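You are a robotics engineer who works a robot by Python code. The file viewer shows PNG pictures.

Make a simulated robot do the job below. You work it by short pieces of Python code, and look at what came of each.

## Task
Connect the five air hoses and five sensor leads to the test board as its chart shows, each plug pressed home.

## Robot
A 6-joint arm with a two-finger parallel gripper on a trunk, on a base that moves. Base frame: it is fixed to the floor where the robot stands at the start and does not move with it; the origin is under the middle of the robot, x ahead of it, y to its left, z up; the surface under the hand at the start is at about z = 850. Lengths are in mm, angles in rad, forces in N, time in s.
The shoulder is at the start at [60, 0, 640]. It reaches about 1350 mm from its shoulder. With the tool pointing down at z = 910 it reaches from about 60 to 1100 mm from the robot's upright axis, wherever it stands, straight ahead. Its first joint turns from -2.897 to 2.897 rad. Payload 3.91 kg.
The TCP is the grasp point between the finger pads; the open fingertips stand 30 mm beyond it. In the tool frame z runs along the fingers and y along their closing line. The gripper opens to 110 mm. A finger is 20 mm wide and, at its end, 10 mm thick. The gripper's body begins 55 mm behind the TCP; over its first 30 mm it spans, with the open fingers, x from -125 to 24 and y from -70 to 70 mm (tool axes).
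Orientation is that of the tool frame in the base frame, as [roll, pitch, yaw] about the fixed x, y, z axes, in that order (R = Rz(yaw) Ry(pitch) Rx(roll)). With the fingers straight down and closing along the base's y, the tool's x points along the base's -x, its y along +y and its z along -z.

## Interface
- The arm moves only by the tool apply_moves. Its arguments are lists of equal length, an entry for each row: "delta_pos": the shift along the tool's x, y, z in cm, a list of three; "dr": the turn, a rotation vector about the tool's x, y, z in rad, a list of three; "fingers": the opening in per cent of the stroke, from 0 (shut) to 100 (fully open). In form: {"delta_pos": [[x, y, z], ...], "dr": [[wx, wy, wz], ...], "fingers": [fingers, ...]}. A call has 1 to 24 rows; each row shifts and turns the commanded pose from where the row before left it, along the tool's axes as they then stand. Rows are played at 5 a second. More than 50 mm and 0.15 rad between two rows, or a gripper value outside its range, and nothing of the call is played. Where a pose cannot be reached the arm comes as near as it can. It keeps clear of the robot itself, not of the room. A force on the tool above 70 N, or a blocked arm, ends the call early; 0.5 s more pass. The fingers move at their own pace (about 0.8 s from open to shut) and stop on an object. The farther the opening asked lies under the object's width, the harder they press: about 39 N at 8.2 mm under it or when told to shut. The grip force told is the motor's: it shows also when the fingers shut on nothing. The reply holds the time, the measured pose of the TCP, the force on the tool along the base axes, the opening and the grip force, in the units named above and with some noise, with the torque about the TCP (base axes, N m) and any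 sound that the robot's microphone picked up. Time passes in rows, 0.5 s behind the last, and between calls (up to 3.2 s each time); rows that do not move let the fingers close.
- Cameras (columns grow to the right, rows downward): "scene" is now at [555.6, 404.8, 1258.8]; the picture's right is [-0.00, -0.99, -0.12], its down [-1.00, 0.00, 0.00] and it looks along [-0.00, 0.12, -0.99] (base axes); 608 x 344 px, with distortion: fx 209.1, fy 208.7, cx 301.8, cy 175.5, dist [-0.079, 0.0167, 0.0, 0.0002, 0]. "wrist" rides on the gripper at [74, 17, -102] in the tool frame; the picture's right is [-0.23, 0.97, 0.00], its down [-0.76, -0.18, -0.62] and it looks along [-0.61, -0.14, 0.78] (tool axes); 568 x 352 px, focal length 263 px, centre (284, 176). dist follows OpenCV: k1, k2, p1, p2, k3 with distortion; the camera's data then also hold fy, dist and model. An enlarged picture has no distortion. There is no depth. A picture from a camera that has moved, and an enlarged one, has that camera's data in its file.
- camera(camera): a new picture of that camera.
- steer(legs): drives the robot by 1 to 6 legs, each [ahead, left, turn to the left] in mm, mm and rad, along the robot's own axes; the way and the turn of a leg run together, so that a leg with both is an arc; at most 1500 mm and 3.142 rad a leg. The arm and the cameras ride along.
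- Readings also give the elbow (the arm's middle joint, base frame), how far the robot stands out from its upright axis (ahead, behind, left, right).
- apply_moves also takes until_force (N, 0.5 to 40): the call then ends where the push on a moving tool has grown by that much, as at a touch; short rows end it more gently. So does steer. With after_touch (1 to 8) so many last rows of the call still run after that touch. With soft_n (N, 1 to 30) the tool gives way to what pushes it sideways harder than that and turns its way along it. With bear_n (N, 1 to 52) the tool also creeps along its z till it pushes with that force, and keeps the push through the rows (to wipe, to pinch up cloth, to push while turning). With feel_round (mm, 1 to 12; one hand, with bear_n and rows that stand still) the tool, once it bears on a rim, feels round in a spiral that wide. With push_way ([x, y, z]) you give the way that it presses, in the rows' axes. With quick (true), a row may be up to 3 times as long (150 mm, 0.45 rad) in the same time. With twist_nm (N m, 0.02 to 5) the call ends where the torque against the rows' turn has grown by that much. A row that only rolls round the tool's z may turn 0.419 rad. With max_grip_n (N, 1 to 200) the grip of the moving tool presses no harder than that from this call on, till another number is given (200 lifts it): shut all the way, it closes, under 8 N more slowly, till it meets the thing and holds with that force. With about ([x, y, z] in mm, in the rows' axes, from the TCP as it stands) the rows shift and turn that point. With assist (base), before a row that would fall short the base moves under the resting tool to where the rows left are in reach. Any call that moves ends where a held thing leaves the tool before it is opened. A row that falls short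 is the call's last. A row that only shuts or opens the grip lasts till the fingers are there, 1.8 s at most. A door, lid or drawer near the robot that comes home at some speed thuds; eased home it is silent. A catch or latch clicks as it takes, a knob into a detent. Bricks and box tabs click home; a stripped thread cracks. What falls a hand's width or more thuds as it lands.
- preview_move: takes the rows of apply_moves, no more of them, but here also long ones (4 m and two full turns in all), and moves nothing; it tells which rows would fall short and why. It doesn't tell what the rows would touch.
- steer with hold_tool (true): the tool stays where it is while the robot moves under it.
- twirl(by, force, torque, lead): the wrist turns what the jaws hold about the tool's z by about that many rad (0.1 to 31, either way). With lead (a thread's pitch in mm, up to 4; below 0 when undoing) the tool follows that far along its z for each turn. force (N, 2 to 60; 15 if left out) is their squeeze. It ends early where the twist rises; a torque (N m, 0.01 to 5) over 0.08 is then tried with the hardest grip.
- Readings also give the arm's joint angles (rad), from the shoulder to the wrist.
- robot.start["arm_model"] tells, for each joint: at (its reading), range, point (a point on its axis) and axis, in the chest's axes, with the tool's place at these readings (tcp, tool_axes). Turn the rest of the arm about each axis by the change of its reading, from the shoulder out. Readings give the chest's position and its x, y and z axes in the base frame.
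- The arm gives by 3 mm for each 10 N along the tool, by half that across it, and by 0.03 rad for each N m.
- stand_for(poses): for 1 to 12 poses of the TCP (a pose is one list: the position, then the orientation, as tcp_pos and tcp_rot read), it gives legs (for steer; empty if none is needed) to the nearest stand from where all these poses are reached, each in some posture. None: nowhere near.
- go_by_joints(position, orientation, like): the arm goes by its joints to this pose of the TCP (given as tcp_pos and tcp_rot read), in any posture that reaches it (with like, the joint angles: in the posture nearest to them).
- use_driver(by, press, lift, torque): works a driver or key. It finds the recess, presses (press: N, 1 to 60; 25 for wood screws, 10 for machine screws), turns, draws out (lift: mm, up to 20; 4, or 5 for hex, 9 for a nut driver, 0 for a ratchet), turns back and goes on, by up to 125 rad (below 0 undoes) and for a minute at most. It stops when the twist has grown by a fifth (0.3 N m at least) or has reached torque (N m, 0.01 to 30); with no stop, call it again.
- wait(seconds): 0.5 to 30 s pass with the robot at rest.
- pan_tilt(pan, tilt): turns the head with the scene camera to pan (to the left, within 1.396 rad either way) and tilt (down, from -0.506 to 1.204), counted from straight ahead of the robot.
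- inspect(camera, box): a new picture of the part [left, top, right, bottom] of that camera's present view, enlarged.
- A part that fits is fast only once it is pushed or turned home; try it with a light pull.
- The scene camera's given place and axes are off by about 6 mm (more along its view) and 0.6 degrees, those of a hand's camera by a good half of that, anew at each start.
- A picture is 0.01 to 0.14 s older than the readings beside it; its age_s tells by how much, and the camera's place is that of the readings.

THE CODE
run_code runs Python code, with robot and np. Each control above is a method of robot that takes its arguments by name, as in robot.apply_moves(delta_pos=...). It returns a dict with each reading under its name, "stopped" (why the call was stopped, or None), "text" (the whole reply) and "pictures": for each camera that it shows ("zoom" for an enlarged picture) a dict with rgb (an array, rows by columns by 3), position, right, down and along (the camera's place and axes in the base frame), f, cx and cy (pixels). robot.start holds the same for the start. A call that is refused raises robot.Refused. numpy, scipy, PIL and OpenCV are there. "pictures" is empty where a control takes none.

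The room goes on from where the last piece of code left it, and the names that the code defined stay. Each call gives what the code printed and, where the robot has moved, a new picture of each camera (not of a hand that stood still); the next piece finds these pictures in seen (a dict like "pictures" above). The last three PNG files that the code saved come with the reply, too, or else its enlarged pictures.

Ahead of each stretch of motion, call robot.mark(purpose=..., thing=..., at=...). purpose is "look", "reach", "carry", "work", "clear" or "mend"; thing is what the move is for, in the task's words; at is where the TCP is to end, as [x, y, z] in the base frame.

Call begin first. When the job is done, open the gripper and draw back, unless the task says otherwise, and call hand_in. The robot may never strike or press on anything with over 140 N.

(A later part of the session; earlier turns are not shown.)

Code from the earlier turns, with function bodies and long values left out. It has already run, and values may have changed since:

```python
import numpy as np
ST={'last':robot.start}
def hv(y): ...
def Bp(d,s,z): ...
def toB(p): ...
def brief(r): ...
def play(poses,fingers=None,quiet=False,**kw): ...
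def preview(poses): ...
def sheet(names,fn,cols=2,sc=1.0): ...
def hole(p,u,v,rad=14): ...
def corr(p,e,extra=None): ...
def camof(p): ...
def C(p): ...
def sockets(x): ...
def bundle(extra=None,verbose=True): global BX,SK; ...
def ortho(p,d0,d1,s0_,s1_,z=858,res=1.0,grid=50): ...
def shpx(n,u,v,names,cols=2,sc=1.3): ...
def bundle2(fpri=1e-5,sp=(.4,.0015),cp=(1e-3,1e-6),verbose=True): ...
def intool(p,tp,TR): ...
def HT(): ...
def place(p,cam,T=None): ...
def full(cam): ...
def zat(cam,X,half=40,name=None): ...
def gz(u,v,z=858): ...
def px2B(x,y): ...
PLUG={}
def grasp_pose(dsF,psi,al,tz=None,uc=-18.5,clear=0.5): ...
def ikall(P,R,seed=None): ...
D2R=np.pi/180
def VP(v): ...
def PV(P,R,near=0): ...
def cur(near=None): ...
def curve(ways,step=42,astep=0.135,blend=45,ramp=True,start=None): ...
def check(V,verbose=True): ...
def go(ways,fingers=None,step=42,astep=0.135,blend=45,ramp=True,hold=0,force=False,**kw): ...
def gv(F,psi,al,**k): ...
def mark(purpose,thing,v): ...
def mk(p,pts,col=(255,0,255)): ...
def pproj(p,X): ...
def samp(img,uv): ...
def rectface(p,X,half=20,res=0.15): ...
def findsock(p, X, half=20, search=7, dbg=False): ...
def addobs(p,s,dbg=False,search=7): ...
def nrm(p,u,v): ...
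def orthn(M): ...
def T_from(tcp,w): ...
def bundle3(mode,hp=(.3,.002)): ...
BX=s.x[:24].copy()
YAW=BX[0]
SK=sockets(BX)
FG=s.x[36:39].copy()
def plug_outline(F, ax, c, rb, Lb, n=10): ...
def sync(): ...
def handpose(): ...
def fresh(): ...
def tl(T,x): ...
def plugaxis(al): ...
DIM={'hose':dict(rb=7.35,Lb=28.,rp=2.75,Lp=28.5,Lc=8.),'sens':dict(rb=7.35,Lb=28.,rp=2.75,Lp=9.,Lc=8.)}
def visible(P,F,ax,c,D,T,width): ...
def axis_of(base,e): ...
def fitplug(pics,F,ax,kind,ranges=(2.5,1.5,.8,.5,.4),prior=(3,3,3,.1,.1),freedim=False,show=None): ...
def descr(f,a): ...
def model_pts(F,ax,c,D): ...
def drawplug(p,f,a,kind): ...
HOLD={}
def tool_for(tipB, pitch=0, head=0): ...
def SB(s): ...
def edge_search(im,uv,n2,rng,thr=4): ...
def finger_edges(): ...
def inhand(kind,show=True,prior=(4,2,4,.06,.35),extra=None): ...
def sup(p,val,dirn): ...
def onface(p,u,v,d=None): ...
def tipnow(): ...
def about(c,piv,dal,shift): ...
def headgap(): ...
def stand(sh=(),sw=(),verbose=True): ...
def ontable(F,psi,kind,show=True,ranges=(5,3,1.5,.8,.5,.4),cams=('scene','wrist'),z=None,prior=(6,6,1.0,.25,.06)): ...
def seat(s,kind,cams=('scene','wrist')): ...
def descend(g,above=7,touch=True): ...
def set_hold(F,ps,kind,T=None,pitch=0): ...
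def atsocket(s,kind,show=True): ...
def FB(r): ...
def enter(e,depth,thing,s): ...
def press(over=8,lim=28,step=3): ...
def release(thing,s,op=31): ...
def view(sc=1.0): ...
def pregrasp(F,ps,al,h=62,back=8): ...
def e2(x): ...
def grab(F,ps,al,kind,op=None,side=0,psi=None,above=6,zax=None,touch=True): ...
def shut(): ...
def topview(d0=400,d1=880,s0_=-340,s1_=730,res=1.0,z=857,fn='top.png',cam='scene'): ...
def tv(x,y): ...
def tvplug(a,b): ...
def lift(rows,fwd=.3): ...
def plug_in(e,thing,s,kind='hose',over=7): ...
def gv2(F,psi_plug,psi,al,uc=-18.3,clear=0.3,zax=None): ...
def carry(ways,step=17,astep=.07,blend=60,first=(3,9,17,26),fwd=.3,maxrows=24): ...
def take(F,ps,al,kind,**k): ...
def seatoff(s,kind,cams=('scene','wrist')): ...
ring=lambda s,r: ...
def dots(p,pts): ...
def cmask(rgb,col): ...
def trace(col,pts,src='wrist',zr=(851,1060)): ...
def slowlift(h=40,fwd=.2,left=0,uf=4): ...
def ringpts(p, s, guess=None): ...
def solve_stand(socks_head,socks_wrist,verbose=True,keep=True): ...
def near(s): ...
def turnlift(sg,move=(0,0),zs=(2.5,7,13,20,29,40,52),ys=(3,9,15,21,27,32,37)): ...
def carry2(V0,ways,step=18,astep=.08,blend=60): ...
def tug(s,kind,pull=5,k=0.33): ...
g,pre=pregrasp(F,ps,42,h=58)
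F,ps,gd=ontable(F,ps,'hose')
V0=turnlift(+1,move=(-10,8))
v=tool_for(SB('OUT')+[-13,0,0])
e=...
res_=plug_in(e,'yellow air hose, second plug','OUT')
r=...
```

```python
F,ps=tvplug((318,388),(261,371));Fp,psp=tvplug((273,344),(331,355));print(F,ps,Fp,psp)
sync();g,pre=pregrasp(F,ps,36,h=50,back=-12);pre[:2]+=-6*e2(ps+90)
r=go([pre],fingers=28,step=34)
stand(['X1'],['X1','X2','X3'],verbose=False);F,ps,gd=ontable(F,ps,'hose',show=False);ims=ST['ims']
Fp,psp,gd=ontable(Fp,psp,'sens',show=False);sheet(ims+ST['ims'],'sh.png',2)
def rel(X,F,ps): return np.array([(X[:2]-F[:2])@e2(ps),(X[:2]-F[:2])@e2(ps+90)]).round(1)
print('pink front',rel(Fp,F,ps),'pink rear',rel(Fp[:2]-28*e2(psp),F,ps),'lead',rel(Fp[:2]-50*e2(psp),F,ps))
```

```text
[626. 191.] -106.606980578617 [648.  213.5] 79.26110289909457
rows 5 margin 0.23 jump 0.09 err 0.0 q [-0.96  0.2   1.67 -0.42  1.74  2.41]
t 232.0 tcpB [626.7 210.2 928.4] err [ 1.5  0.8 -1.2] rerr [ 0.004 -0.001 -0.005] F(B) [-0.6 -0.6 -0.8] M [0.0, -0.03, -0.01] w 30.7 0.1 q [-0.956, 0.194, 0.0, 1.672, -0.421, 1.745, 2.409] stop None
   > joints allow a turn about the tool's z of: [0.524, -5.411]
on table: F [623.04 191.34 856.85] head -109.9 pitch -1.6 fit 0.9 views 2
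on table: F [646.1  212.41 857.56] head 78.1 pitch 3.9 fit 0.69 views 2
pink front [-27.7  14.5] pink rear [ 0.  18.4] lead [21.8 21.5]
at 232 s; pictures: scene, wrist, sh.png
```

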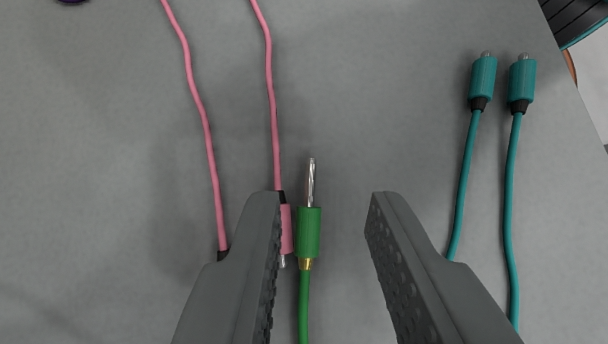

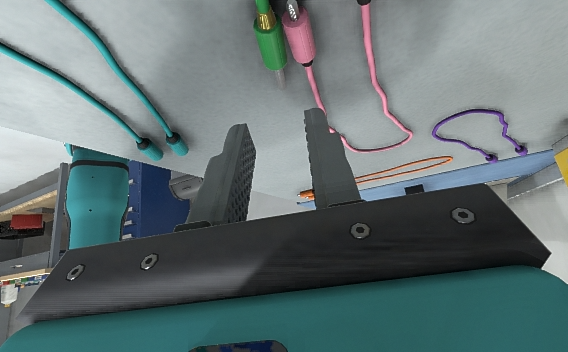

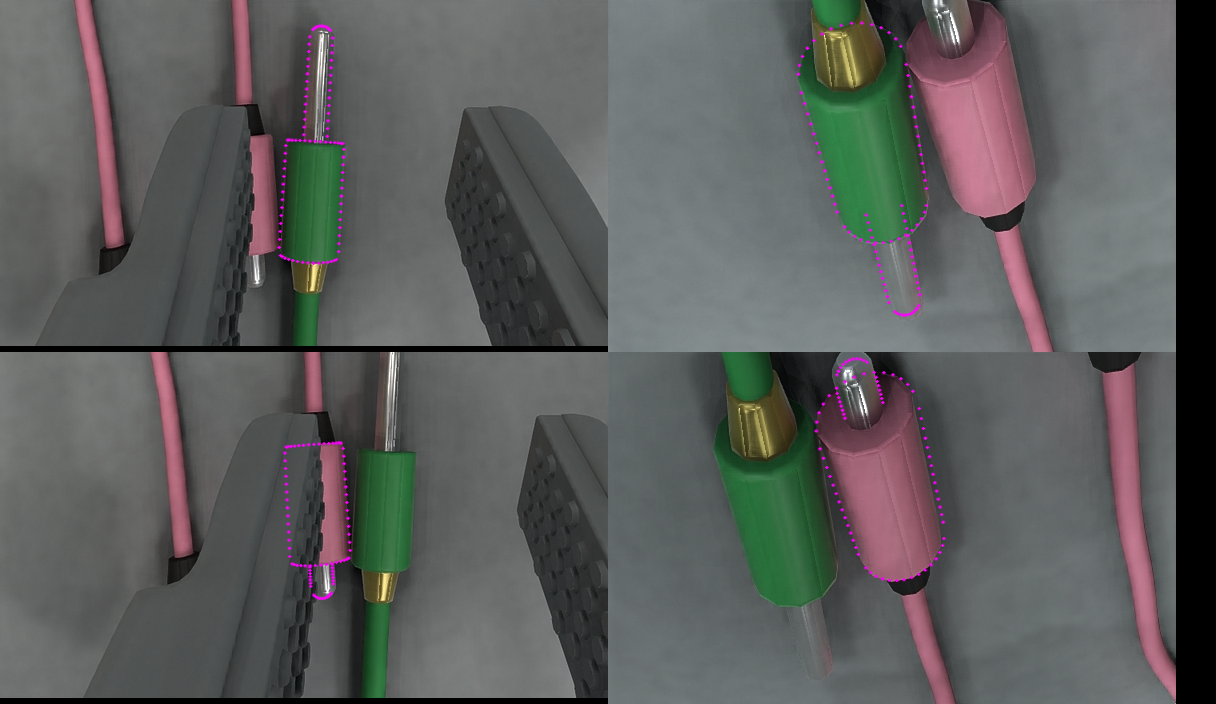

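```python
def atplug(F,ps,u,lat,z,psi,al):
    # TCP way point with the fingertips' low corner at u along and lat left of the plug's front
    a=al*D2R;c=F[:2]+u*e2(ps)+lat*e2(ps+90)-e2(psi)*(FG[2]*np.sin(a)-FG[0]*np.cos(a))
    return np.r_[c,z+FG[2]*np.cos(a)+FG[0]*np.sin(a),psi,al,0]
sync();w0_=atplug(F,ps,18,-10,852.5,ps,36);w1_=atplug(F,ps,9,-40,852.5,ps-13,36)
mark('work','green air hose, second plug, eased off the pink plug',w1_)
r=go([w0_+[0,0,14,0,0,0]],step=22,quiet=True);r=play([VP(w0_+[0,0,k,0,0,0]) for k in (9,4.5,0)],until_force=3)
if not r['stopped']:
    r=go([w1_],step=8,astep=.07)
    stand(verbose=False);Fg,psg,gd=ontable(F[:2]-22*e2(ps+90),ps-16,'hose',ranges=(7,4,2,1,.5,.4))
```

```text
rows 4 margin 0.27 jump 0.03 err 0.0 q [-0.93  0.18  1.76 -0.4   1.69  2.47]
t 234.5 tcpB [612.3 188.6 883.7] err [1.8 2.5 2.5] rerr [ 0.001 -0.005  0.   ] F(B) [ 0.3  0.3 -0.8] M [0.0, 0.0, 0.02] w 30.7 0.1 q [-0.934, 0.185, 0.0, 1.772, -0.403, 1.676, 2.48] stop None
   > joints allow a turn about the tool's z of: [0.524, -5.411]
rows 6 margin 0.26 jump 0.04 err 0.0001 q [-0.94  0.19  1.77 -0.29  1.74  2.68]
t 236.2 tcpB [589.9 203.4 883.2] err [ 2.7 -0.5  2. ] rerr [ 0.001 -0.001  0.007] F(B) [ 0.  -0.4 -0.1] M [-0.03, -0.03, -0.03] w 30.7 0.1 q [-0.937, 0.19, 0.0, 1.763, -0.286, 1.747, 2.69] stop None
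   > joints allow a turn about the tool's z of: [0.175, -5.585]
on table: F [603.55 203.82 858.5 ] head -123.3 pitch -1.6 fit 0.89 views 2
at 236 s; pictures: scene, wrist, sh.png
```

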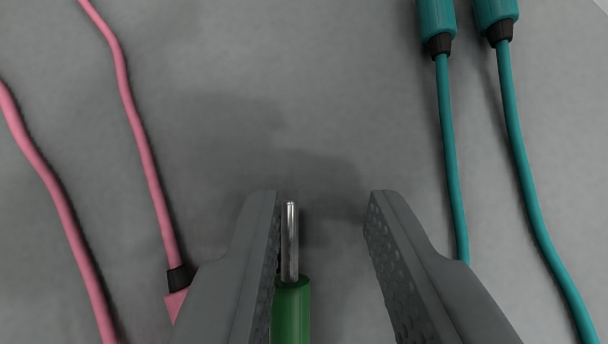

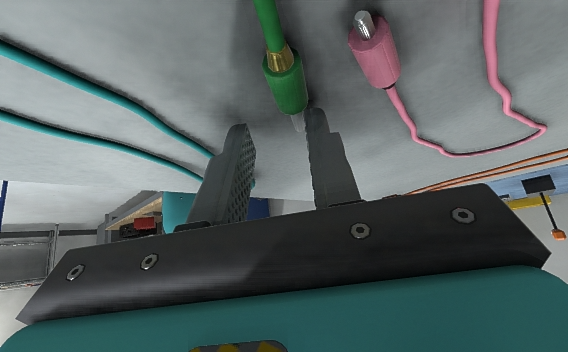

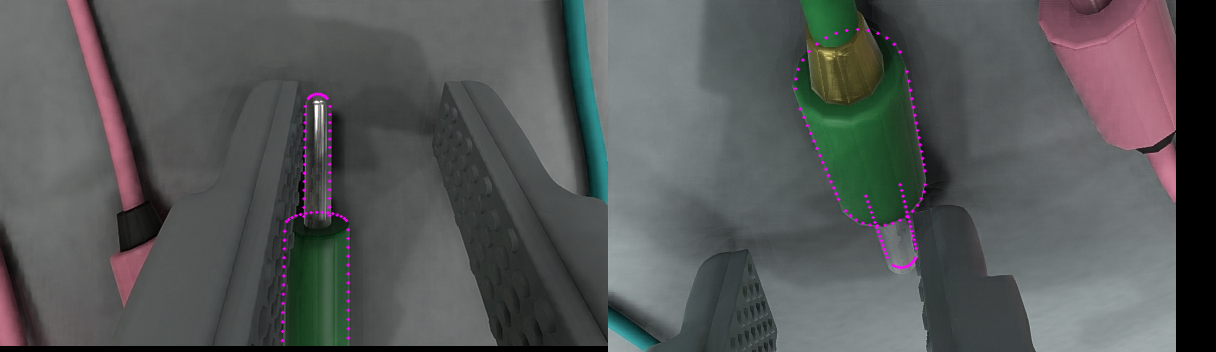

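```python
F=Fg.copy();F[:2]-=1.5*e2(psg);ps=psg
sync();c=cur();g=gv2(F,ps,ps,36);g[:2]+=2*e2(ps+90);mark('reach','green air hose, second plug',g)
mid=c.copy();mid[:2]+=13*e2(ps+90)-3*e2(ps);print(c,g)
r=go([mid,g+[0,0,3.5,0,0,0]],step=11,blend=6)
stand(verbose=False);F,ps,gd=ontable(F,ps,'hose',ranges=(5,3,1.5,.8,.5,.4));print(PV(*HT(),-120).round(1),gv2(F,ps,ps,36).round(1))
```

```text
[ 588.60985317  203.70598243  883.93090687 -123.23529945   36.11433594    0.18045824] [ 622.17326435  228.55055552  879.58045303 -123.2775823    36.            0.        ]
rows 6 margin 0.24 jump 0.02 err 0.0 q [-0.94  0.26  1.67 -0.28  1.77  2.68]
t 238.3 tcpB [623.6 230.4 884.1] err [1.4 1.8 1. ] rerr [-0.003 -0.003  0.003] F(B) [0.3 0.4 0.1] M [-0.01, -0.04, -0.03] w 30.7 0.1 q [-0.944, 0.258, 0.0, 1.672, -0.283, 1.773, 2.69] stop None
   > joints allow a turn about the tool's z of: [0.175, -5.585]
on table: F [611.27 198.8  857.85] head -115.6 pitch 0.6 fit 0.82 views 2
[ 623.   228.   882.8 -123.3   36.1    0.2] [ 624.   225.3  879.6 -115.6   36.     0. ]
at 238 s; pictures: scene, wrist, sh.png
```

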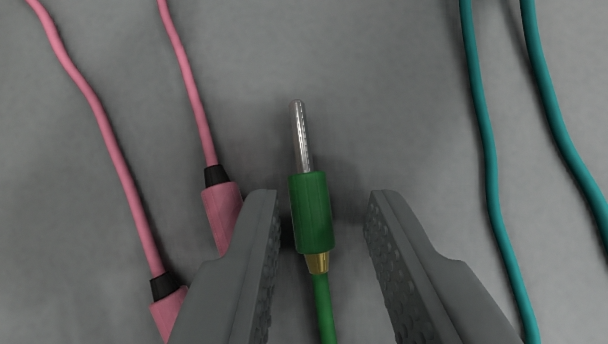

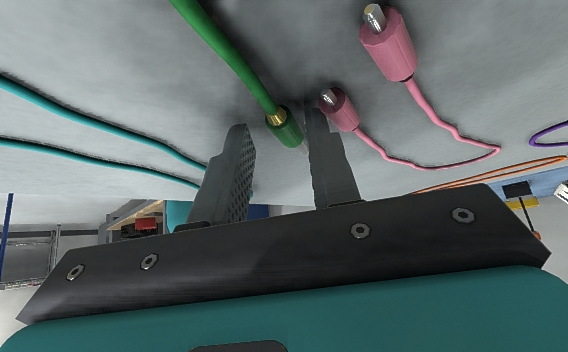

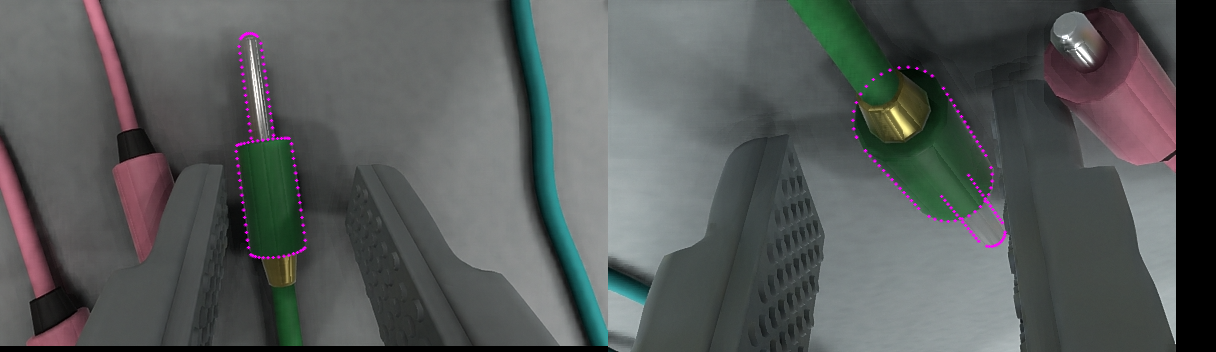

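```python
take(F,ps,36,'hose',op=23,side=-1.5,above=3)
v=tool_for(SB('BLOW')+[-13,0,0]);mark('carry','green air hose, second plug to BLOW',v+[43,0,0,0,0,0])
V0=turnlift(+1,move=(-3,-10),zs=(3,9,16,24,33,43,55),ys=(1,5,11,18,25,32,39));assert check(V0);r=play([VP(x) for x in V0]);ST['psi']=V0[-1][3]
if not r['stopped']: stand(verbose=False);_=inhand('hose')
```

```text
rows 3 margin 0.25 jump 0.06 err 0.0 q [-0.96  0.25  1.69 -0.34  1.73  2.58]
t 240.5 tcpB [622.2 230.  879.8] err [-0.5  4.1  3.7] rerr [ 0.003  0.001 -0.004] F(B) [-0.   0.1  1.2] M [0.0, -0.07, 0.04] w 25.6 0.1 q [-0.962, 0.244, 0.0, 1.696, -0.335, 1.731, 2.585] stop stopped in row 3: the force on the tool changed by as much as was asked; the commanded pose now lies on the row's line, as far along as the tool got
   > joints allow a turn about the tool's z of: [0.349, -5.585]
   > stopped in row 3: the force on the tool changed by as much as was asked; the commanded pose now lies on the row's line, as far along as the tool got
down at [ 620.7  227.8  880.5 -115.7   36.    -0.2] aim [ 622.6  225.9  879.6 -115.6   36.     0. ]
t 241.2 tcpB [622.  230.1 879.8] err [-0.2  0.1  0. ] rerr [ 0.003 -0.002  0.001] F(B) [-0.2 -0.   1.8] M [0.01, 0.0, 0.02] w 13.2 38.7 q [-0.962, 0.244, 0.0, 1.696, -0.335, 1.733, 2.585] stop None
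   > mean force: [0.44, 0.07, 1.98]
   > joints allow a turn about the tool's z of: [0.349, -5.585]
held: F [607.32 200.97 858.74] head -116.2 pitch 1.6 fit 0.82 tool [-11.48  -0.09  35.24] slant 34.5 side -0.4 tip [594.09 174.06 859.56]
rows 7 margin 0.28 jump 0.1 err 0.0001 q [-1.02  0.11  1.77 -0.58  1.52  2.04]
t 243.2 tcpB [619.9 217.5 936.2] err [ 2.4 -0.4  0.7] rerr [-0.008  0.001  0.002] F(B) [ 0.2  0.4 -0.6] M [0.0, 0.01, 0.0] w 13.2 38.5 q [-1.025, 0.105, 0.0, 1.77, -0.585, 1.52, 2.039] stop None
   > joints allow a turn about the tool's z of: [0.873, -4.887]
held: F [626.12 187.31 913.69] head -76.9 pitch 0.5 fit 0.96 tool [-11.42  -0.05  35.15] slant 35.4 side -0.2 tip [632.93 158.1  913.97]
at 244 s; pictures: scene, wrist, sh.png
```

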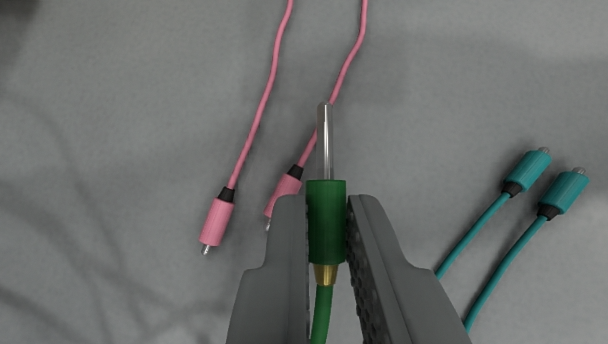

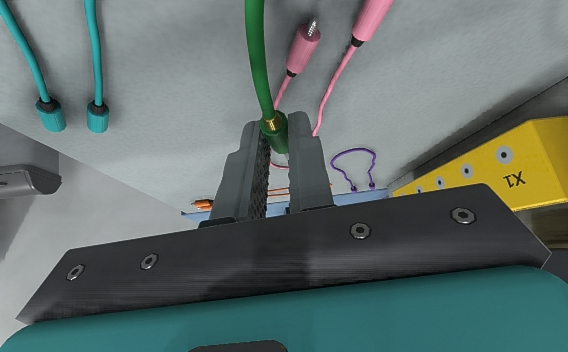

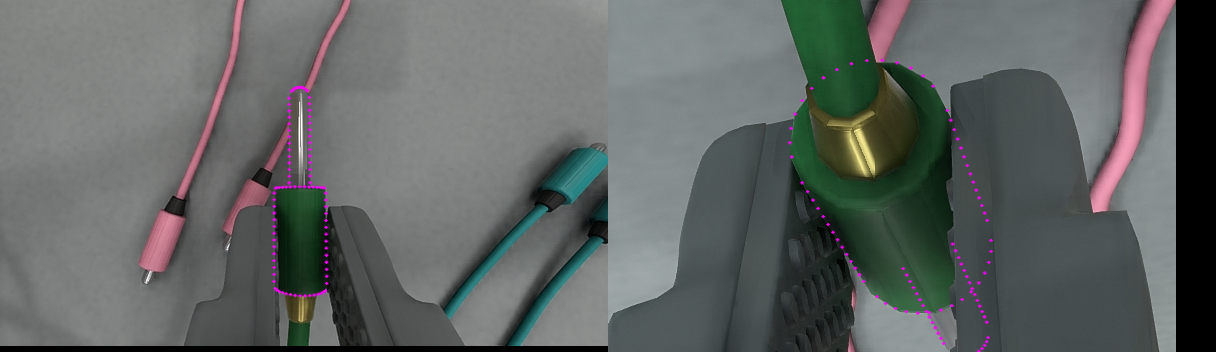

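```python
sync();v=tool_for(SB('BLOW')+[-13,0,0])
r=go([[665,235,1005,-32,35.5,0],[745,282,1052,-4,35.5,0],v],step=17,astep=.08,blend=55)
if not r['stopped']: e=atsocket('BLOW','hose')
```

```text
rows 21 margin 0.51 jump 0.09 err 0.0001 q [-0.9   0.18  1.47 -0.32  0.96  0.58]
t 248.4 tcpB [ 799.   293.8 1053.1] err [ 0.7  2.8 -0.2] rerr [ 0.     0.001 -0.002] F(B) [ 0.5 -0.3  0. ] M [0.01, -0.02, -0.03] w 13.2 38.7 q [-0.904, 0.176, 0.0, 1.466, -0.328, 0.956, 0.581] stop None
   > joints allow a turn about the tool's z of: [2.443, -3.491]
stand: dT [-0.23 -0.79  0.48] sd [0.06 0.11 0.08] head [-2.87 -1.15 -0.1 ] edges 32 [('sBLOW', 72, 0.15), ('sBACK', 51, 0.11), ('sV5', 36, 0.14), ('wBACK', 52, 0.11), ('wOUT', 53, 0.14), ('wV5', 53, 0.05), ('wHOME', 72, 0.06), ('wV4', 53, 0.07), ('wEND', 72, 0.04)]
held: F [ 830.26  292.07 1030.84] head 0.2 pitch -0.1 fit 0.95 tool [-11.31   0.03  35.01] slant 35.5 side -0.2 tip [ 860.26  292.16 1030.79]
to go [10.68 -1.06  0.44] head gap [  26.6 1125.6]
at 249 s; pictures: scene, wrist, sh.png
```

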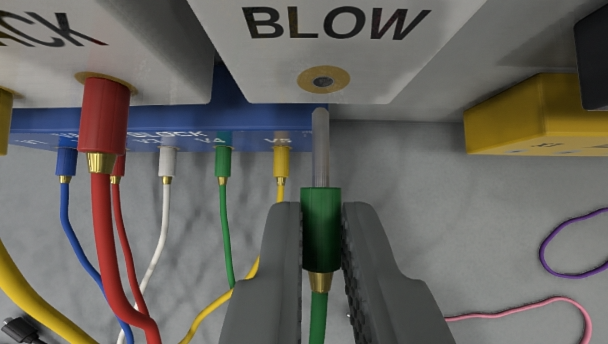

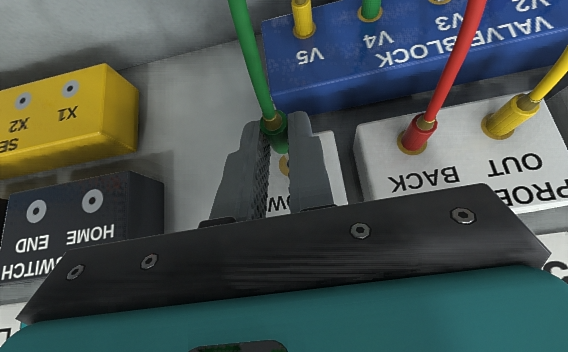

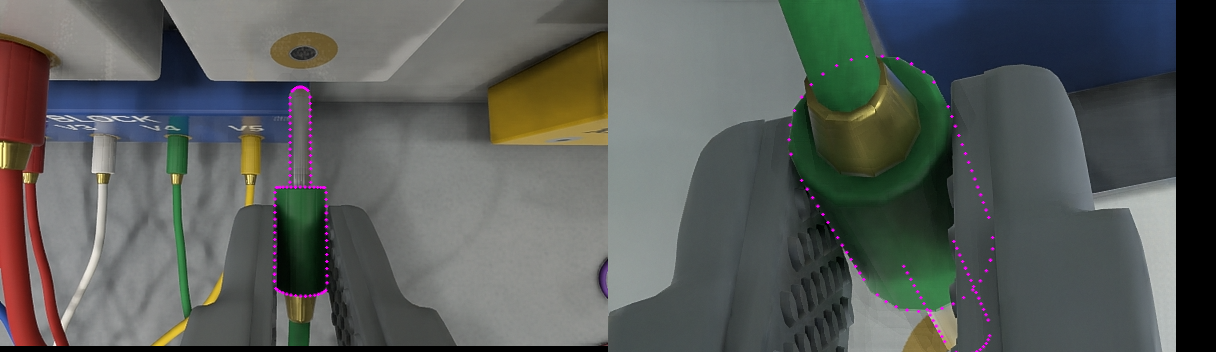

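```python
res_=plug_in(e,'green air hose, second plug','BLOW')
if res_ and res_[0]<0.9:
    c=release('green air hose, second plug','BLOW')
    r=go([c+[-34,0,40,0,0,0],[560,230,1150,0,40,0]],fingers=28)
    stand(['V3','V4','V5','X1','X2'],['V4','V5','X1','X2','BLOW','HOME','END'],verbose=True);_=topview(400,920,-340,740,res=.7)
else: view()
```

```text
t 251.0 tcpB [ 819.7  291.5 1052.7] err [-1.7  0.7 -0.5] rerr [0.003 0.003 0.002] F(B) [-0.4 -0.2 -1.6] M [-0.04, 0.09, 0.0] w 13.2 38.8 q [-0.888, 0.208, 0.0, 1.422, -0.316, 0.965, 0.562] stop None
   > joints allow a turn about the tool's z of: [2.443, -3.491]
t 253.3 tcpB [ 841.   292.3 1053.2] err [-7.4  1.5 -0. ] rerr [0.007 0.014 0.004] F(B) [-18.3  -4.9  -2.4] M [-0.26, 0.36, -0.15] w 13.2 38.6 q [-0.876, 0.248, 0.0, 1.368, -0.302, 0.99, 0.541] stop None
   > joints allow a turn about the tool's z of: [2.443, -3.491]
   > heard: snap
t 254.3 tcpB [ 841.6  291.4 1052.3] err [ 0.8  1.3 -0.6] rerr [-0.002 -0.004 -0.   ] F(B) [ 7.   2.9 -1.6] M [0.07, -0.04, 0.08] w 13.2 38.7 q [-0.876, 0.236, 0.0, 1.388, -0.307, 0.962, 0.543] stop None
   > mean force: [3.96, 3.44, -0.99]
   > joints allow a turn about the tool's z of: [2.443, -3.491]
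held: F [ 871.36  290.99 1031.11] head 0.0 pitch 1.1 fit 0.94 tool [-11.48  -0.11  34.98] slant 34.5 side -0.4 tip [ 901.35  291.   1031.66]
pull [ 7.   2.9 -1.6] gap to face -0.42 refs 3
rows 9 margin 0.82 jump 0.07 err 0.0 q [-1.03 -0.23  1.74 -0.43  1.07  0.7 ]
t 257.7 tcpB [ 559.7  231.2 1152.5] err [-0.3  1.2  2.5] rerr [-0.001  0.004  0.002] F(B) [-0.4  0.6  0.8] M [0.01, -0.06, -0.01] w 31.1 0.0 q [-1.033, -0.232, 0.0, 1.733, -0.422, 1.077, 0.696] stop None
   > joints allow a turn about the tool's z of: [2.269, -3.665]
stand: dT [-0.92  0.32  0.24] sd [0.31 0.3  0.39] head [-2.98 -1.07  0.02] edges 30 [('sV3', 41, 0.13), ('sV4', 50, 0.12), ('sV5', 44, 0.13), ('sX1', 72, 0.05), ('sX2', 72, 0.07), ('wV4', 53, 0.1), ('wV5', 40, 0.12), ('wX1', 72, 0.06), ('wX2', 72, 0.07), ('wBLOW', 33, 0.2), ('wEND', 46, 0.1)]
at 258 s; pictures: scene, wrist, top.png
```

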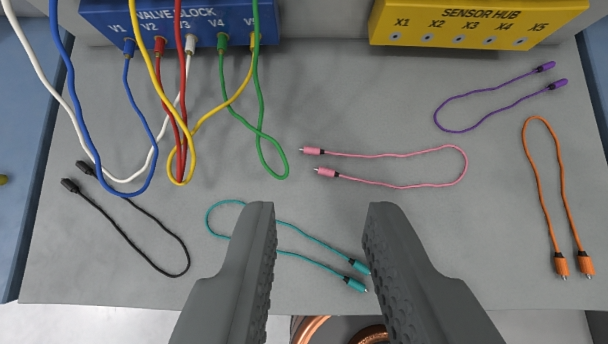

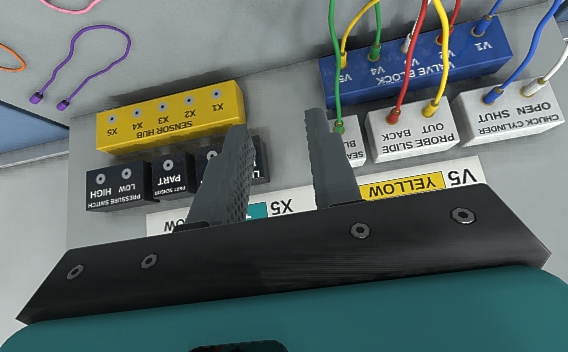

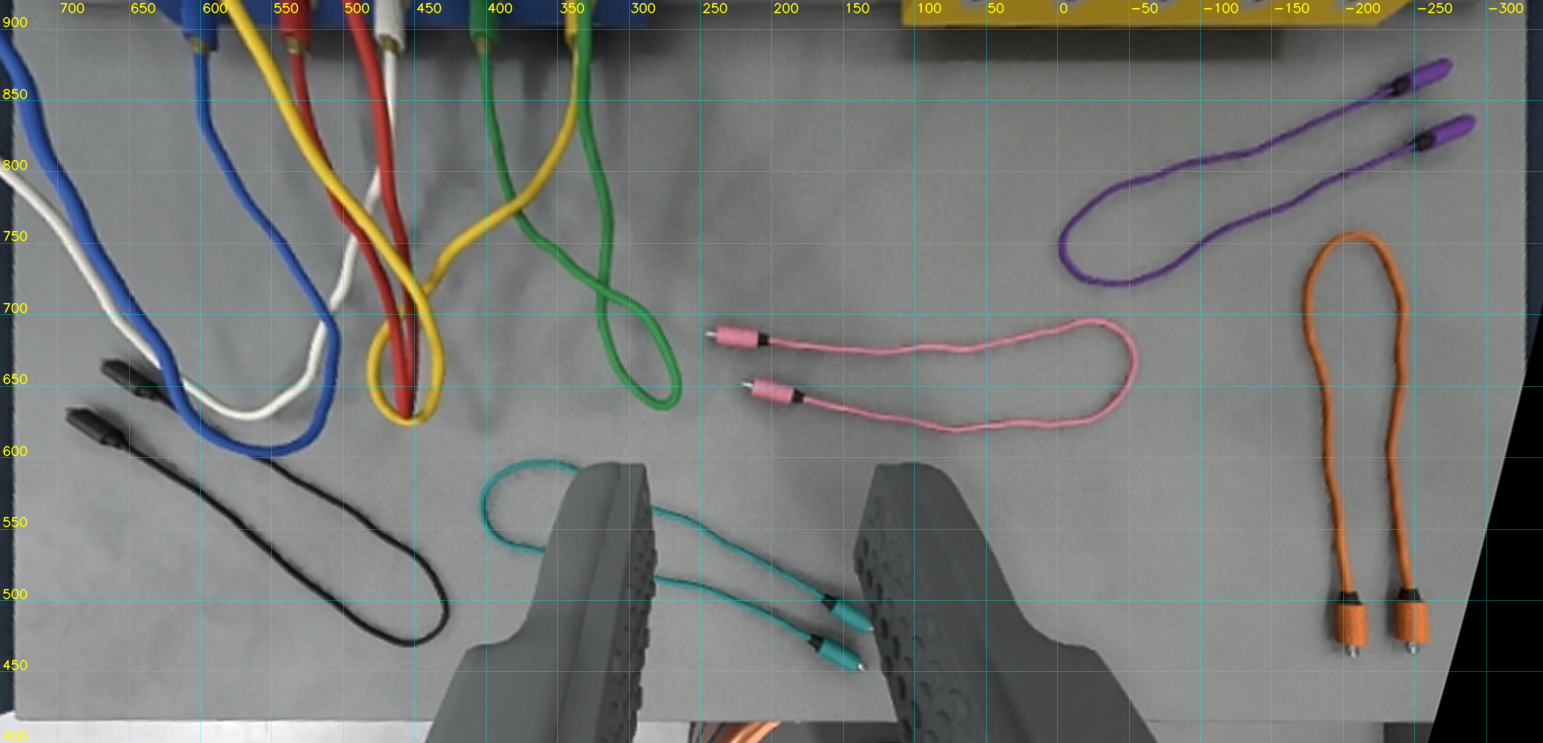

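```python
F,ps=PLUG['pur2'][0],-68
sync();g,pre=pregrasp(F,ps,50,h=58);mark('reach','purple sensor lead, first plug',g)
r=go([[740,-170,1010,-55,49,0],pre],fingers=28)
stand(['X5'],['X5','HIGH'],verbose=False);F,ps,gd=ontable(F,ps,'sens',show=False)
pics=[zat('scene',Bp(*F)-hv(YAW+ps*D2R)*12,26),zat('wrist',Bp(*F)-hv(YAW+ps*D2R)*12,24)]
f,a,d,gd=fitplug(pics,Bp(*F),hv(YAW+ps*D2R),'sens',ranges=(1.5,1,.6,.4),freedim=True);print(descr(f,a),d,gd)
sheet([drawplug(p,f,a,'sens') for p in pics],'sh.png',2,1.3)
```

```text
rows 16 margin 0.71 jump 0.07 err 0.0 q [-0.32  0.23  1.69 -0.95  0.98  1.54]
t 261.5 tcpB [ 814.9 -248.4  933.6] err [-2.4  0.5 -1. ] rerr [-0.004 -0.002  0.003] F(B) [-0.1  0.4  0.5] M [-0.02, -0.02, -0.03] w 31.1 0.1 q [-0.323, 0.213, 0.0, 1.703, -0.955, 0.974, 1.546] stop None
   > joints allow a turn about the tool's z of: [1.396, -4.538]
on table: F [ 830.63 -279.21  857.45] head -66.9 pitch 3.7 fit 0.64 views 2
F [ 830.31 -279.36  857.85] head -67.1 pitch 2.3 {'rb': np.float64(6.933202277502664), 'Lb': np.float64(28.147157658002957), 'rp': np.float64(2.75), 'Lp': np.float64(9.0), 'Lc': 8.0} 0.9541284403669725
at 261 s; pictures: scene, wrist, sh.png
```

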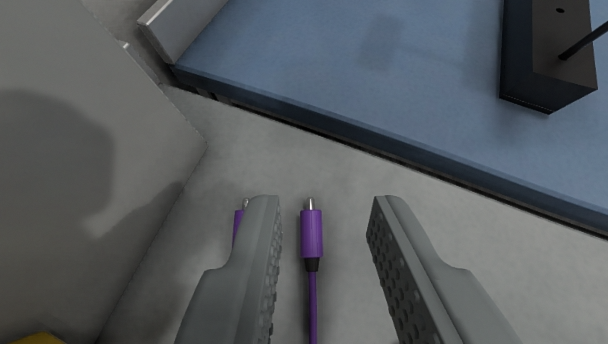

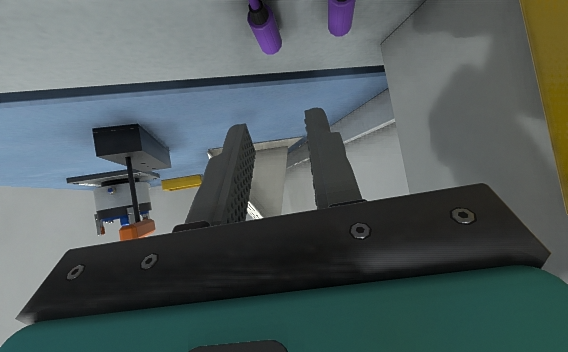

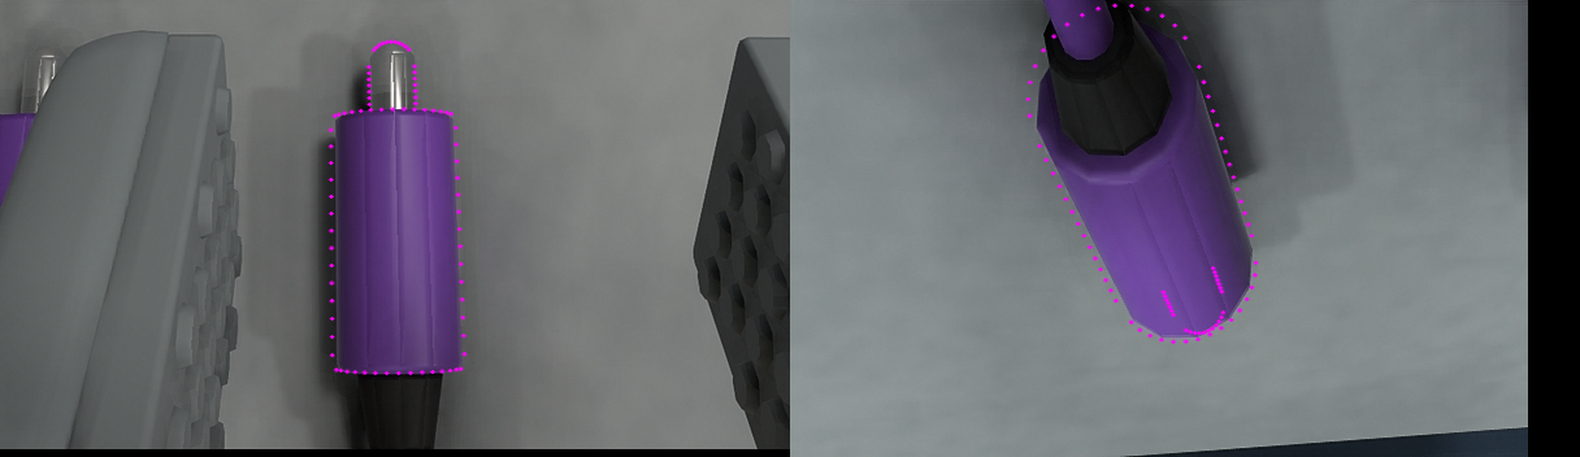

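```python
DIM['sens'].update(rb=6.9,Lb=28.,rp=2.6,Lp=9.)
F,ps,gd=ontable(F,ps,'sens',show=False,ranges=(2,1,.6,.4));PR=7.0;ZAX=857.7
take(F,ps,51,'sens')
v=tool_for(SB('X3')+[-10,0,0]);mark('carry','purple sensor lead, first plug to X3',v+[19,0,0,0,0,0])
V0=turnlift(+1,move=(-28,0));assert check(V0);r=play([VP(x) for x in V0]);ST['psi']=V0[-1][3]
if not r['stopped']: stand(verbose=False);_=inhand('sens')
```

```text
on table: F [ 830.24 -279.11  857.88] head -67.3 pitch 0.0 fit 0.97 views 2
rows 4 margin 0.8 jump 0.03 err 0.0 q [-0.32  0.25  1.77 -1.03  0.92  1.64]
t 264.3 tcpB [ 817.2 -249.4  876.8] err [-0.4 -0.6  4. ] rerr [ 0.003 -0.002  0.001] F(B) [-1.5 -0.5  1.5] M [-0.02, -0.06, 0.0] w 30.9 0.1 q [-0.325, 0.246, 0.0, 1.772, -1.037, 0.916, 1.655] stop stopped in row 5: the force on the tool changed by as much as was asked; the commanded pose now lies on the row's line, as far along as the tool got
   > joints allow a turn about the tool's z of: [1.222, -4.538]
   > stopped in row 5: the force on the tool changed by as much as was asked; the commanded pose now lies on the row's line, as far along as the tool got
down at [ 817.8 -249.4  876.2  -67.4   51.1   -0.1] aim [ 817.6 -248.8  876.3  -67.3   51.     0. ]
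t 264.9 tcpB [ 819.6 -248.4  877.1] err [2.5 1.1 0.3] rerr [ 0.    -0.001 -0.001] F(B) [0.9 0.3 2. ] M [0.01, -0.03, 0.03] w 12.2 39.3 q [-0.326, 0.248, 0.0, 1.77, -1.038, 0.918, 1.655] stop None
   > mean force: [-0.43, 0.71, 2.08]
   > joints allow a turn about the tool's z of: [1.222, -4.538]
held: F [ 831.96 -279.73  858.87] head -67.1 pitch 1.0 fit 0.88 tool [-5.95 -0.16 36.89] slant 50.1 side 0.3 tip [ 835.46 -288.02  859.03]
rows 7 margin 0.67 jump 0.22 err 0.0001 q [-0.2   0.08  1.89 -0.67  0.38  0.82]
t 267.0 tcpB [ 790.7 -248.   930.4] err [-1.   1.7  1. ] rerr [ 0.003  0.003 -0.002] F(B) [-0.  -0.1 -0.2] M [0.0, -0.03, -0.01] w 12.2 38.9 q [-0.199, 0.072, 0.0, 1.89, -0.66, 0.386, 0.812] stop None
   > joints allow a turn about the tool's z of: [2.094, -3.84]
held: F [ 817.2  -265.64  911.03] head -30.2 pitch 0.4 fit 0.95 tool [-5.92  0.22 36.71] slant 50.5 side 0.2 tip [ 824.97 -270.17  911.08]
at 267 s; pictures: scene, wrist, sh.png
```

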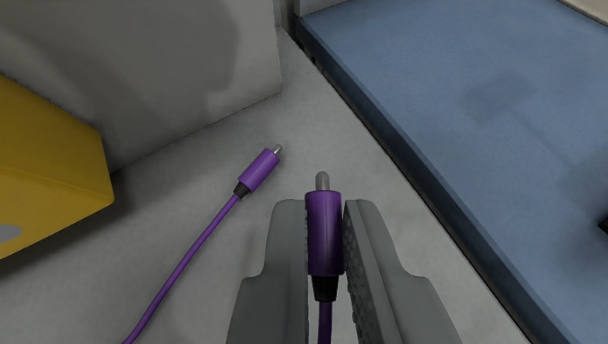

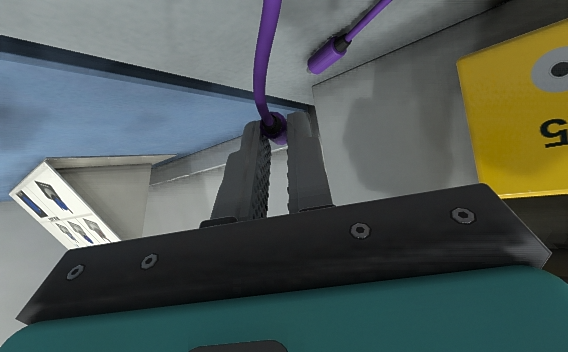

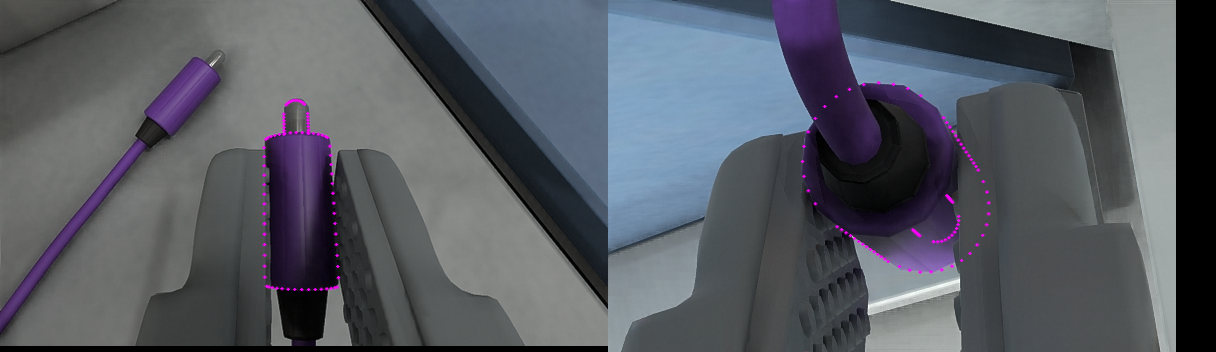

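```python
sync();v=tool_for(SB('X3')+[-10,0,0])
r=go([[715,-175,950,-8,50.5,0],[715,-50,950,8,50.5,0],v],step=18,astep=.08,blend=60)
if not r['stopped']: e=atsocket('X3','sens')
```

```text
rows 20 margin 0.51 jump 0.19 err 0.0001 q [-0.43  0.06  1.91 -0.    0.29 -0.  ]
t 271.5 tcpB [821.8 -29.3 930.3] err [1.9 0.4 0.4] rerr [-0.001 -0.001 -0.001] F(B) [ 0.4  0.8 -0.4] M [0.02, 0.02, 0.02] w 12.2 39.1 q [-0.426, 0.059, 0.0, 1.904, 0.009, 0.293, -0.012] stop None
   > joints allow a turn about the tool's z of: [2.967, -2.967]
stand: dT [ 0.55 -1.79 -0.4 ] sd [0.06 0.09 0.1 ] head [-2.89 -1.18  0.43] edges 30 [('sX3', 72, 0.05), ('sX2', 72, 0.05), ('sX4', 72, 0.06), ('sX5', 72, 0.08), ('sX1', 72, 0.08), ('wX2', 72, 0.06), ('wX4', 72, 0.05), ('wX5', 72, 0.07), ('wX1', 72, 0.08)]
held: F [853.57 -31.81 911.02] head 0.1 pitch -0.0 fit 0.97 tool [-5.84  0.18 36.68] slant 50.6 side 0.1 tip [862.57 -31.8  911.01]
to go [8.37 2.15 0.09] head gap [  26.2 1011.4]
at 271 s; pictures: scene, wrist, sh.png
```

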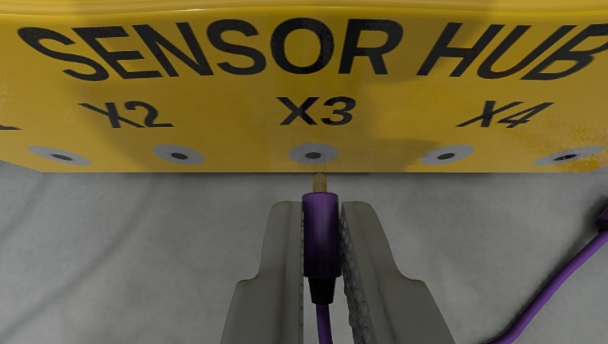

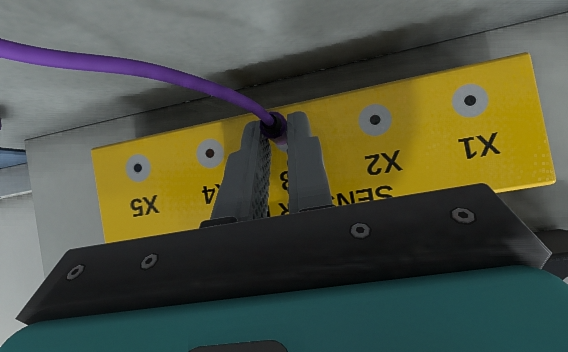

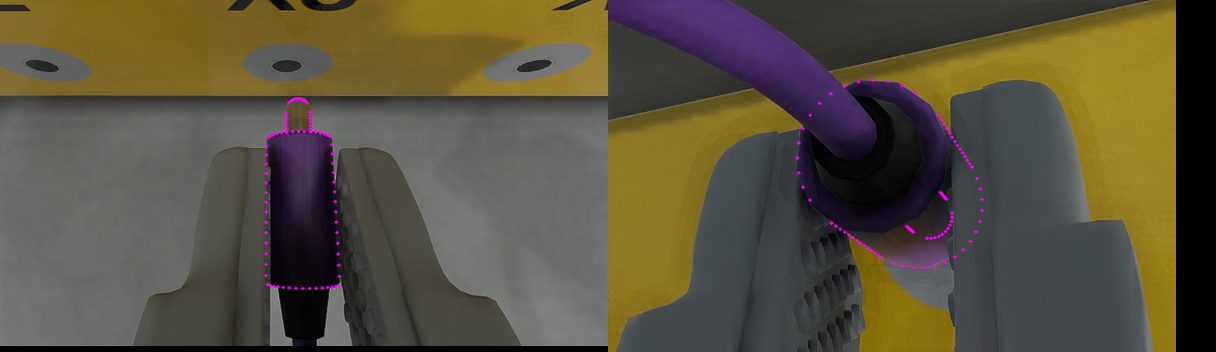

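```python
def enter(e,depth,thing,s):
    sync();c=cur();L=DIM[HOLD['kind']]['Lp'];mark('work',thing+' into '+s,c+[e[0]+L,e[1],e[2],0,0,0])
    n=int(np.ceil((e[0]+depth-2)/(3.5 if L>15 else 2.4)));V=[c+[min(2,e[0]-5),e[1],e[2],0,0,0]]+[c+[k,e[1],e[2],0,0,0] for k in np.linspace(2,e[0]+depth,n+1)[1:]]
    r=play([VP(v) for v in V],until_force=7);ST['ins']=V[-1];ST['depth']=depth;return r
r=enter(e,3.5,'purple sensor lead, first plug','X3')
if not r['stopped']: r=press(over=6,lim=24,step=2)
sheet([zat('scene',SK['X3']-hv(YAW)*6,16)['rgb']],'sh.png',1)
```

```text
t 273.3 tcpB [829.5 -26.9 929.8] err [-3.9  2.9 -0.1] rerr [0.006 0.002 0.002] F(B) [ 1.7 -1.3 -1.5] M [-0.06, 0.01, -0.04] w 12.2 38.9 q [-0.431, 0.072, 0.0, 1.887, -0.012, 0.297, 0.012] stop stopped in row 6: the force on the tool changed by as much as was asked; the commanded pose now lies on the row's line, as far along as the tool got
   > joints allow a turn about the tool's z of: [2.967, -2.967]
   > stopped in row 6: the force on the tool changed by as much as was asked; the commanded pose now lies on the row's line, as far along as the tool got
at 273 s; pictures: scene, wrist, sh.png
```

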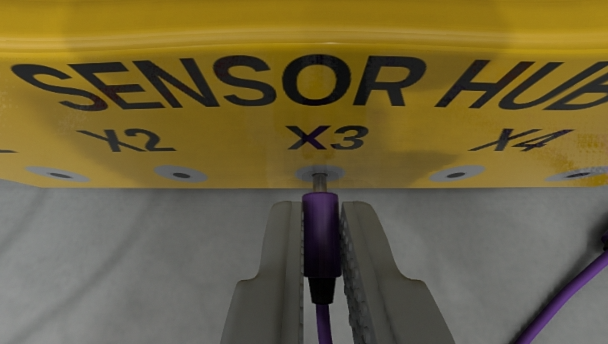

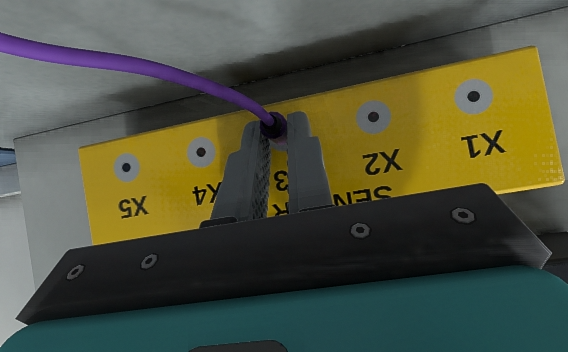

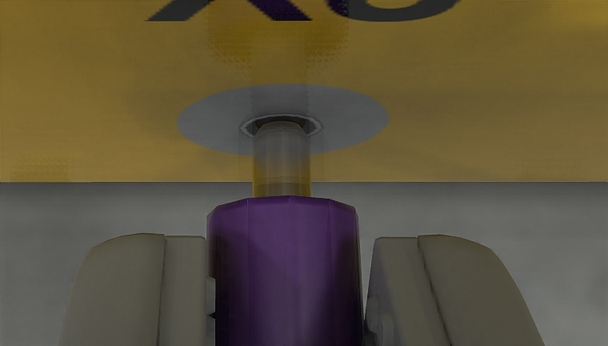

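```python
e=atsocket('X3','sens')
```

```text
stand: dT [ 1.01 -1.87  0.53] sd [0.06 0.09 0.08] head [-2.85 -1.12  0.56] edges 30 [('sX3', 65, 0.08), ('sX2', 72, 0.06), ('sX4', 72, 0.07), ('sX5', 42, 0.06), ('sX1', 72, 0.08), ('wX2', 72, 0.06), ('wX4', 72, 0.05), ('wX5', 72, 0.08), ('wX1', 72, 0.07)]
held: F [861.98 -29.31 911.39] head -0.2 pitch -0.4 fit 0.92 tool [-5.75  0.14 36.77] slant 50.9 side 0.0 tip [870.98 -29.34 911.32]
to go [-0.04 -0.31 -0.21] head gap [  17.8 1011.9]
at 273 s; pictures: sh.png
```

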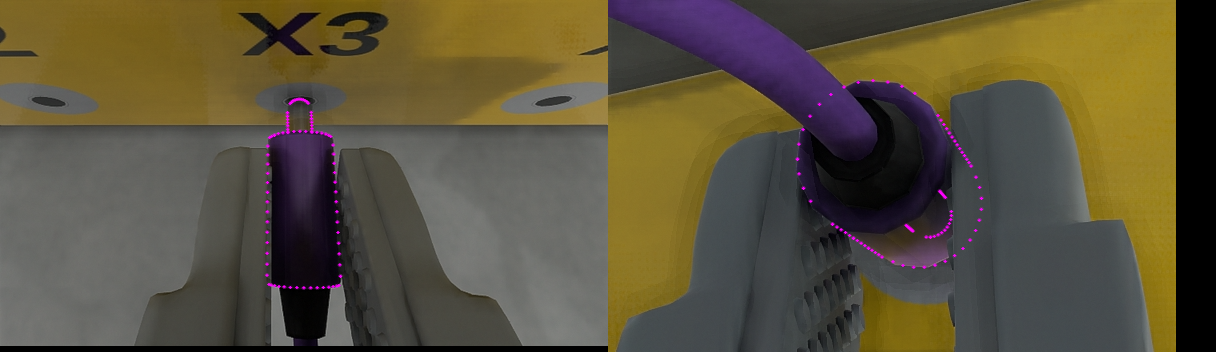

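```python
sync();c=cur()
r=play([VP(c+[k,e[1],e[2],0,0,0]) for k in np.linspace(2,15.5,7)],until_force=27)
sheet([zat('scene',SK['X3']-hv(YAW)*6,16)['rgb']],'sh.png',1)
```

```text
t 275.0 tcpB [838.7 -27.7 930.2] err [-6.7  1.9  0.1] rerr [-0.     0.011 -0.   ] F(B) [-22.9  -0.3  -0.6] M [-0.15, 0.33, 0.01] w 12.2 39.4 q [-0.429, 0.093, 0.0, 1.862, -0.005, 0.316, 0.003] stop None
   > joints allow a turn about the tool's z of: [2.967, -2.967]
   > heard: snap
at 275 s; pictures: scene, wrist, sh.png
```

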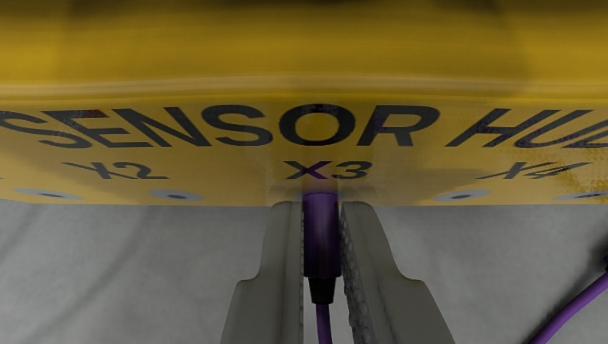

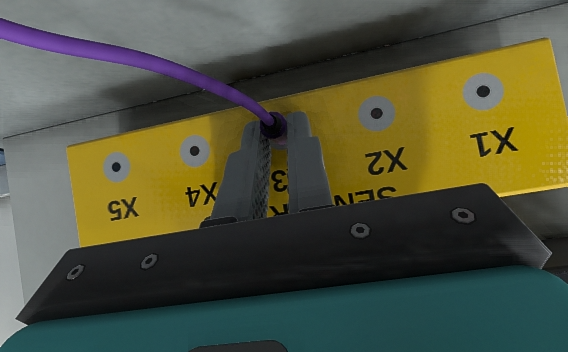

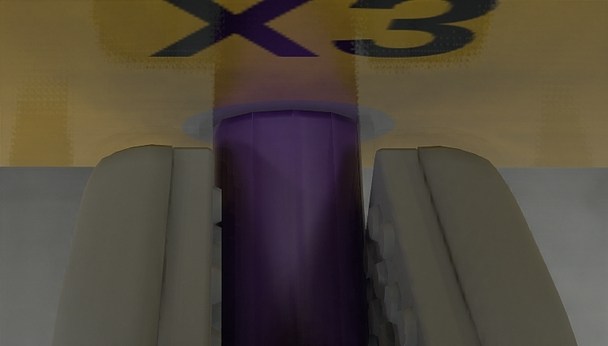

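```python
gap,f=tug('X3','sens',pull=3.5)
if gap<.9:
    c=release('purple sensor lead, first plug','X3')
    mark('reach','pink sensor lead, first plug',[680,205,877])
    r=go([c+[-32,0,40,0,0,0],[670,-30,1080,10,42,0]],fingers=28)
    stand(['X1','X2','X4','X5'],['X1','X2','X4','X5'],verbose=False);_=topview(430,920,-340,340,res=.55)
else: view()
```

```text
t 275.9 tcpB [838.5 -27.7 929.8] err [ 1.8  1.9 -0.2] rerr [-0.002  0.    -0.   ] F(B) [-0.4 -2.1 -0.9] M [0.01, 0.01, -0.04] w 12.2 38.7 q [-0.429, 0.087, 0.0, 1.871, -0.005, 0.3, 0.005] stop None
   > mean force: [-0.94, -1.49, -0.35]
   > joints allow a turn about the tool's z of: [2.967, -2.967]
t 276.4 tcpB [838.4 -27.7 929.7] err [ 2.3  2.  -0.3] rerr [ 0.002 -0.003  0.001] F(B) [ 5.3 -1.4 -0.2] M [0.0, -0.11, -0.02] w 12.2 38.9 q [-0.429, 0.086, 0.0, 1.873, -0.009, 0.295, 0.009] stop None
   > joints allow a turn about the tool's z of: [2.967, -2.967]
held: F [870.85 -29.43 911.29] head 0.1 pitch -0.2 fit 0.87 tool [-5.64  0.19 36.64] slant 50.9 side 0.2 tip [879.85 -29.42 911.26]
pull [ 5.3 -1.4 -0.2] gap to face 0.09 refs 6
rows 7 margin 0.69 jump 0.1 err 0.0001 q [-0.37 -0.19  1.85  0.22  0.78 -0.33]
t 279.5 tcpB [ 668.   -27.3 1082. ] err [-2.   2.7  2. ] rerr [-0.002 -0.007  0.002] F(B) [ 0.3 -0.8  0.1] M [-0.02, -0.01, 0.0] w 31.3 0.1 q [-0.377, -0.201, 0.0, 1.847, 0.223, 0.778, -0.332] stop None
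   > joints allow a turn about the tool's z of: [3.316, -2.618]
at 280 s; pictures: scene, wrist, top.png
```

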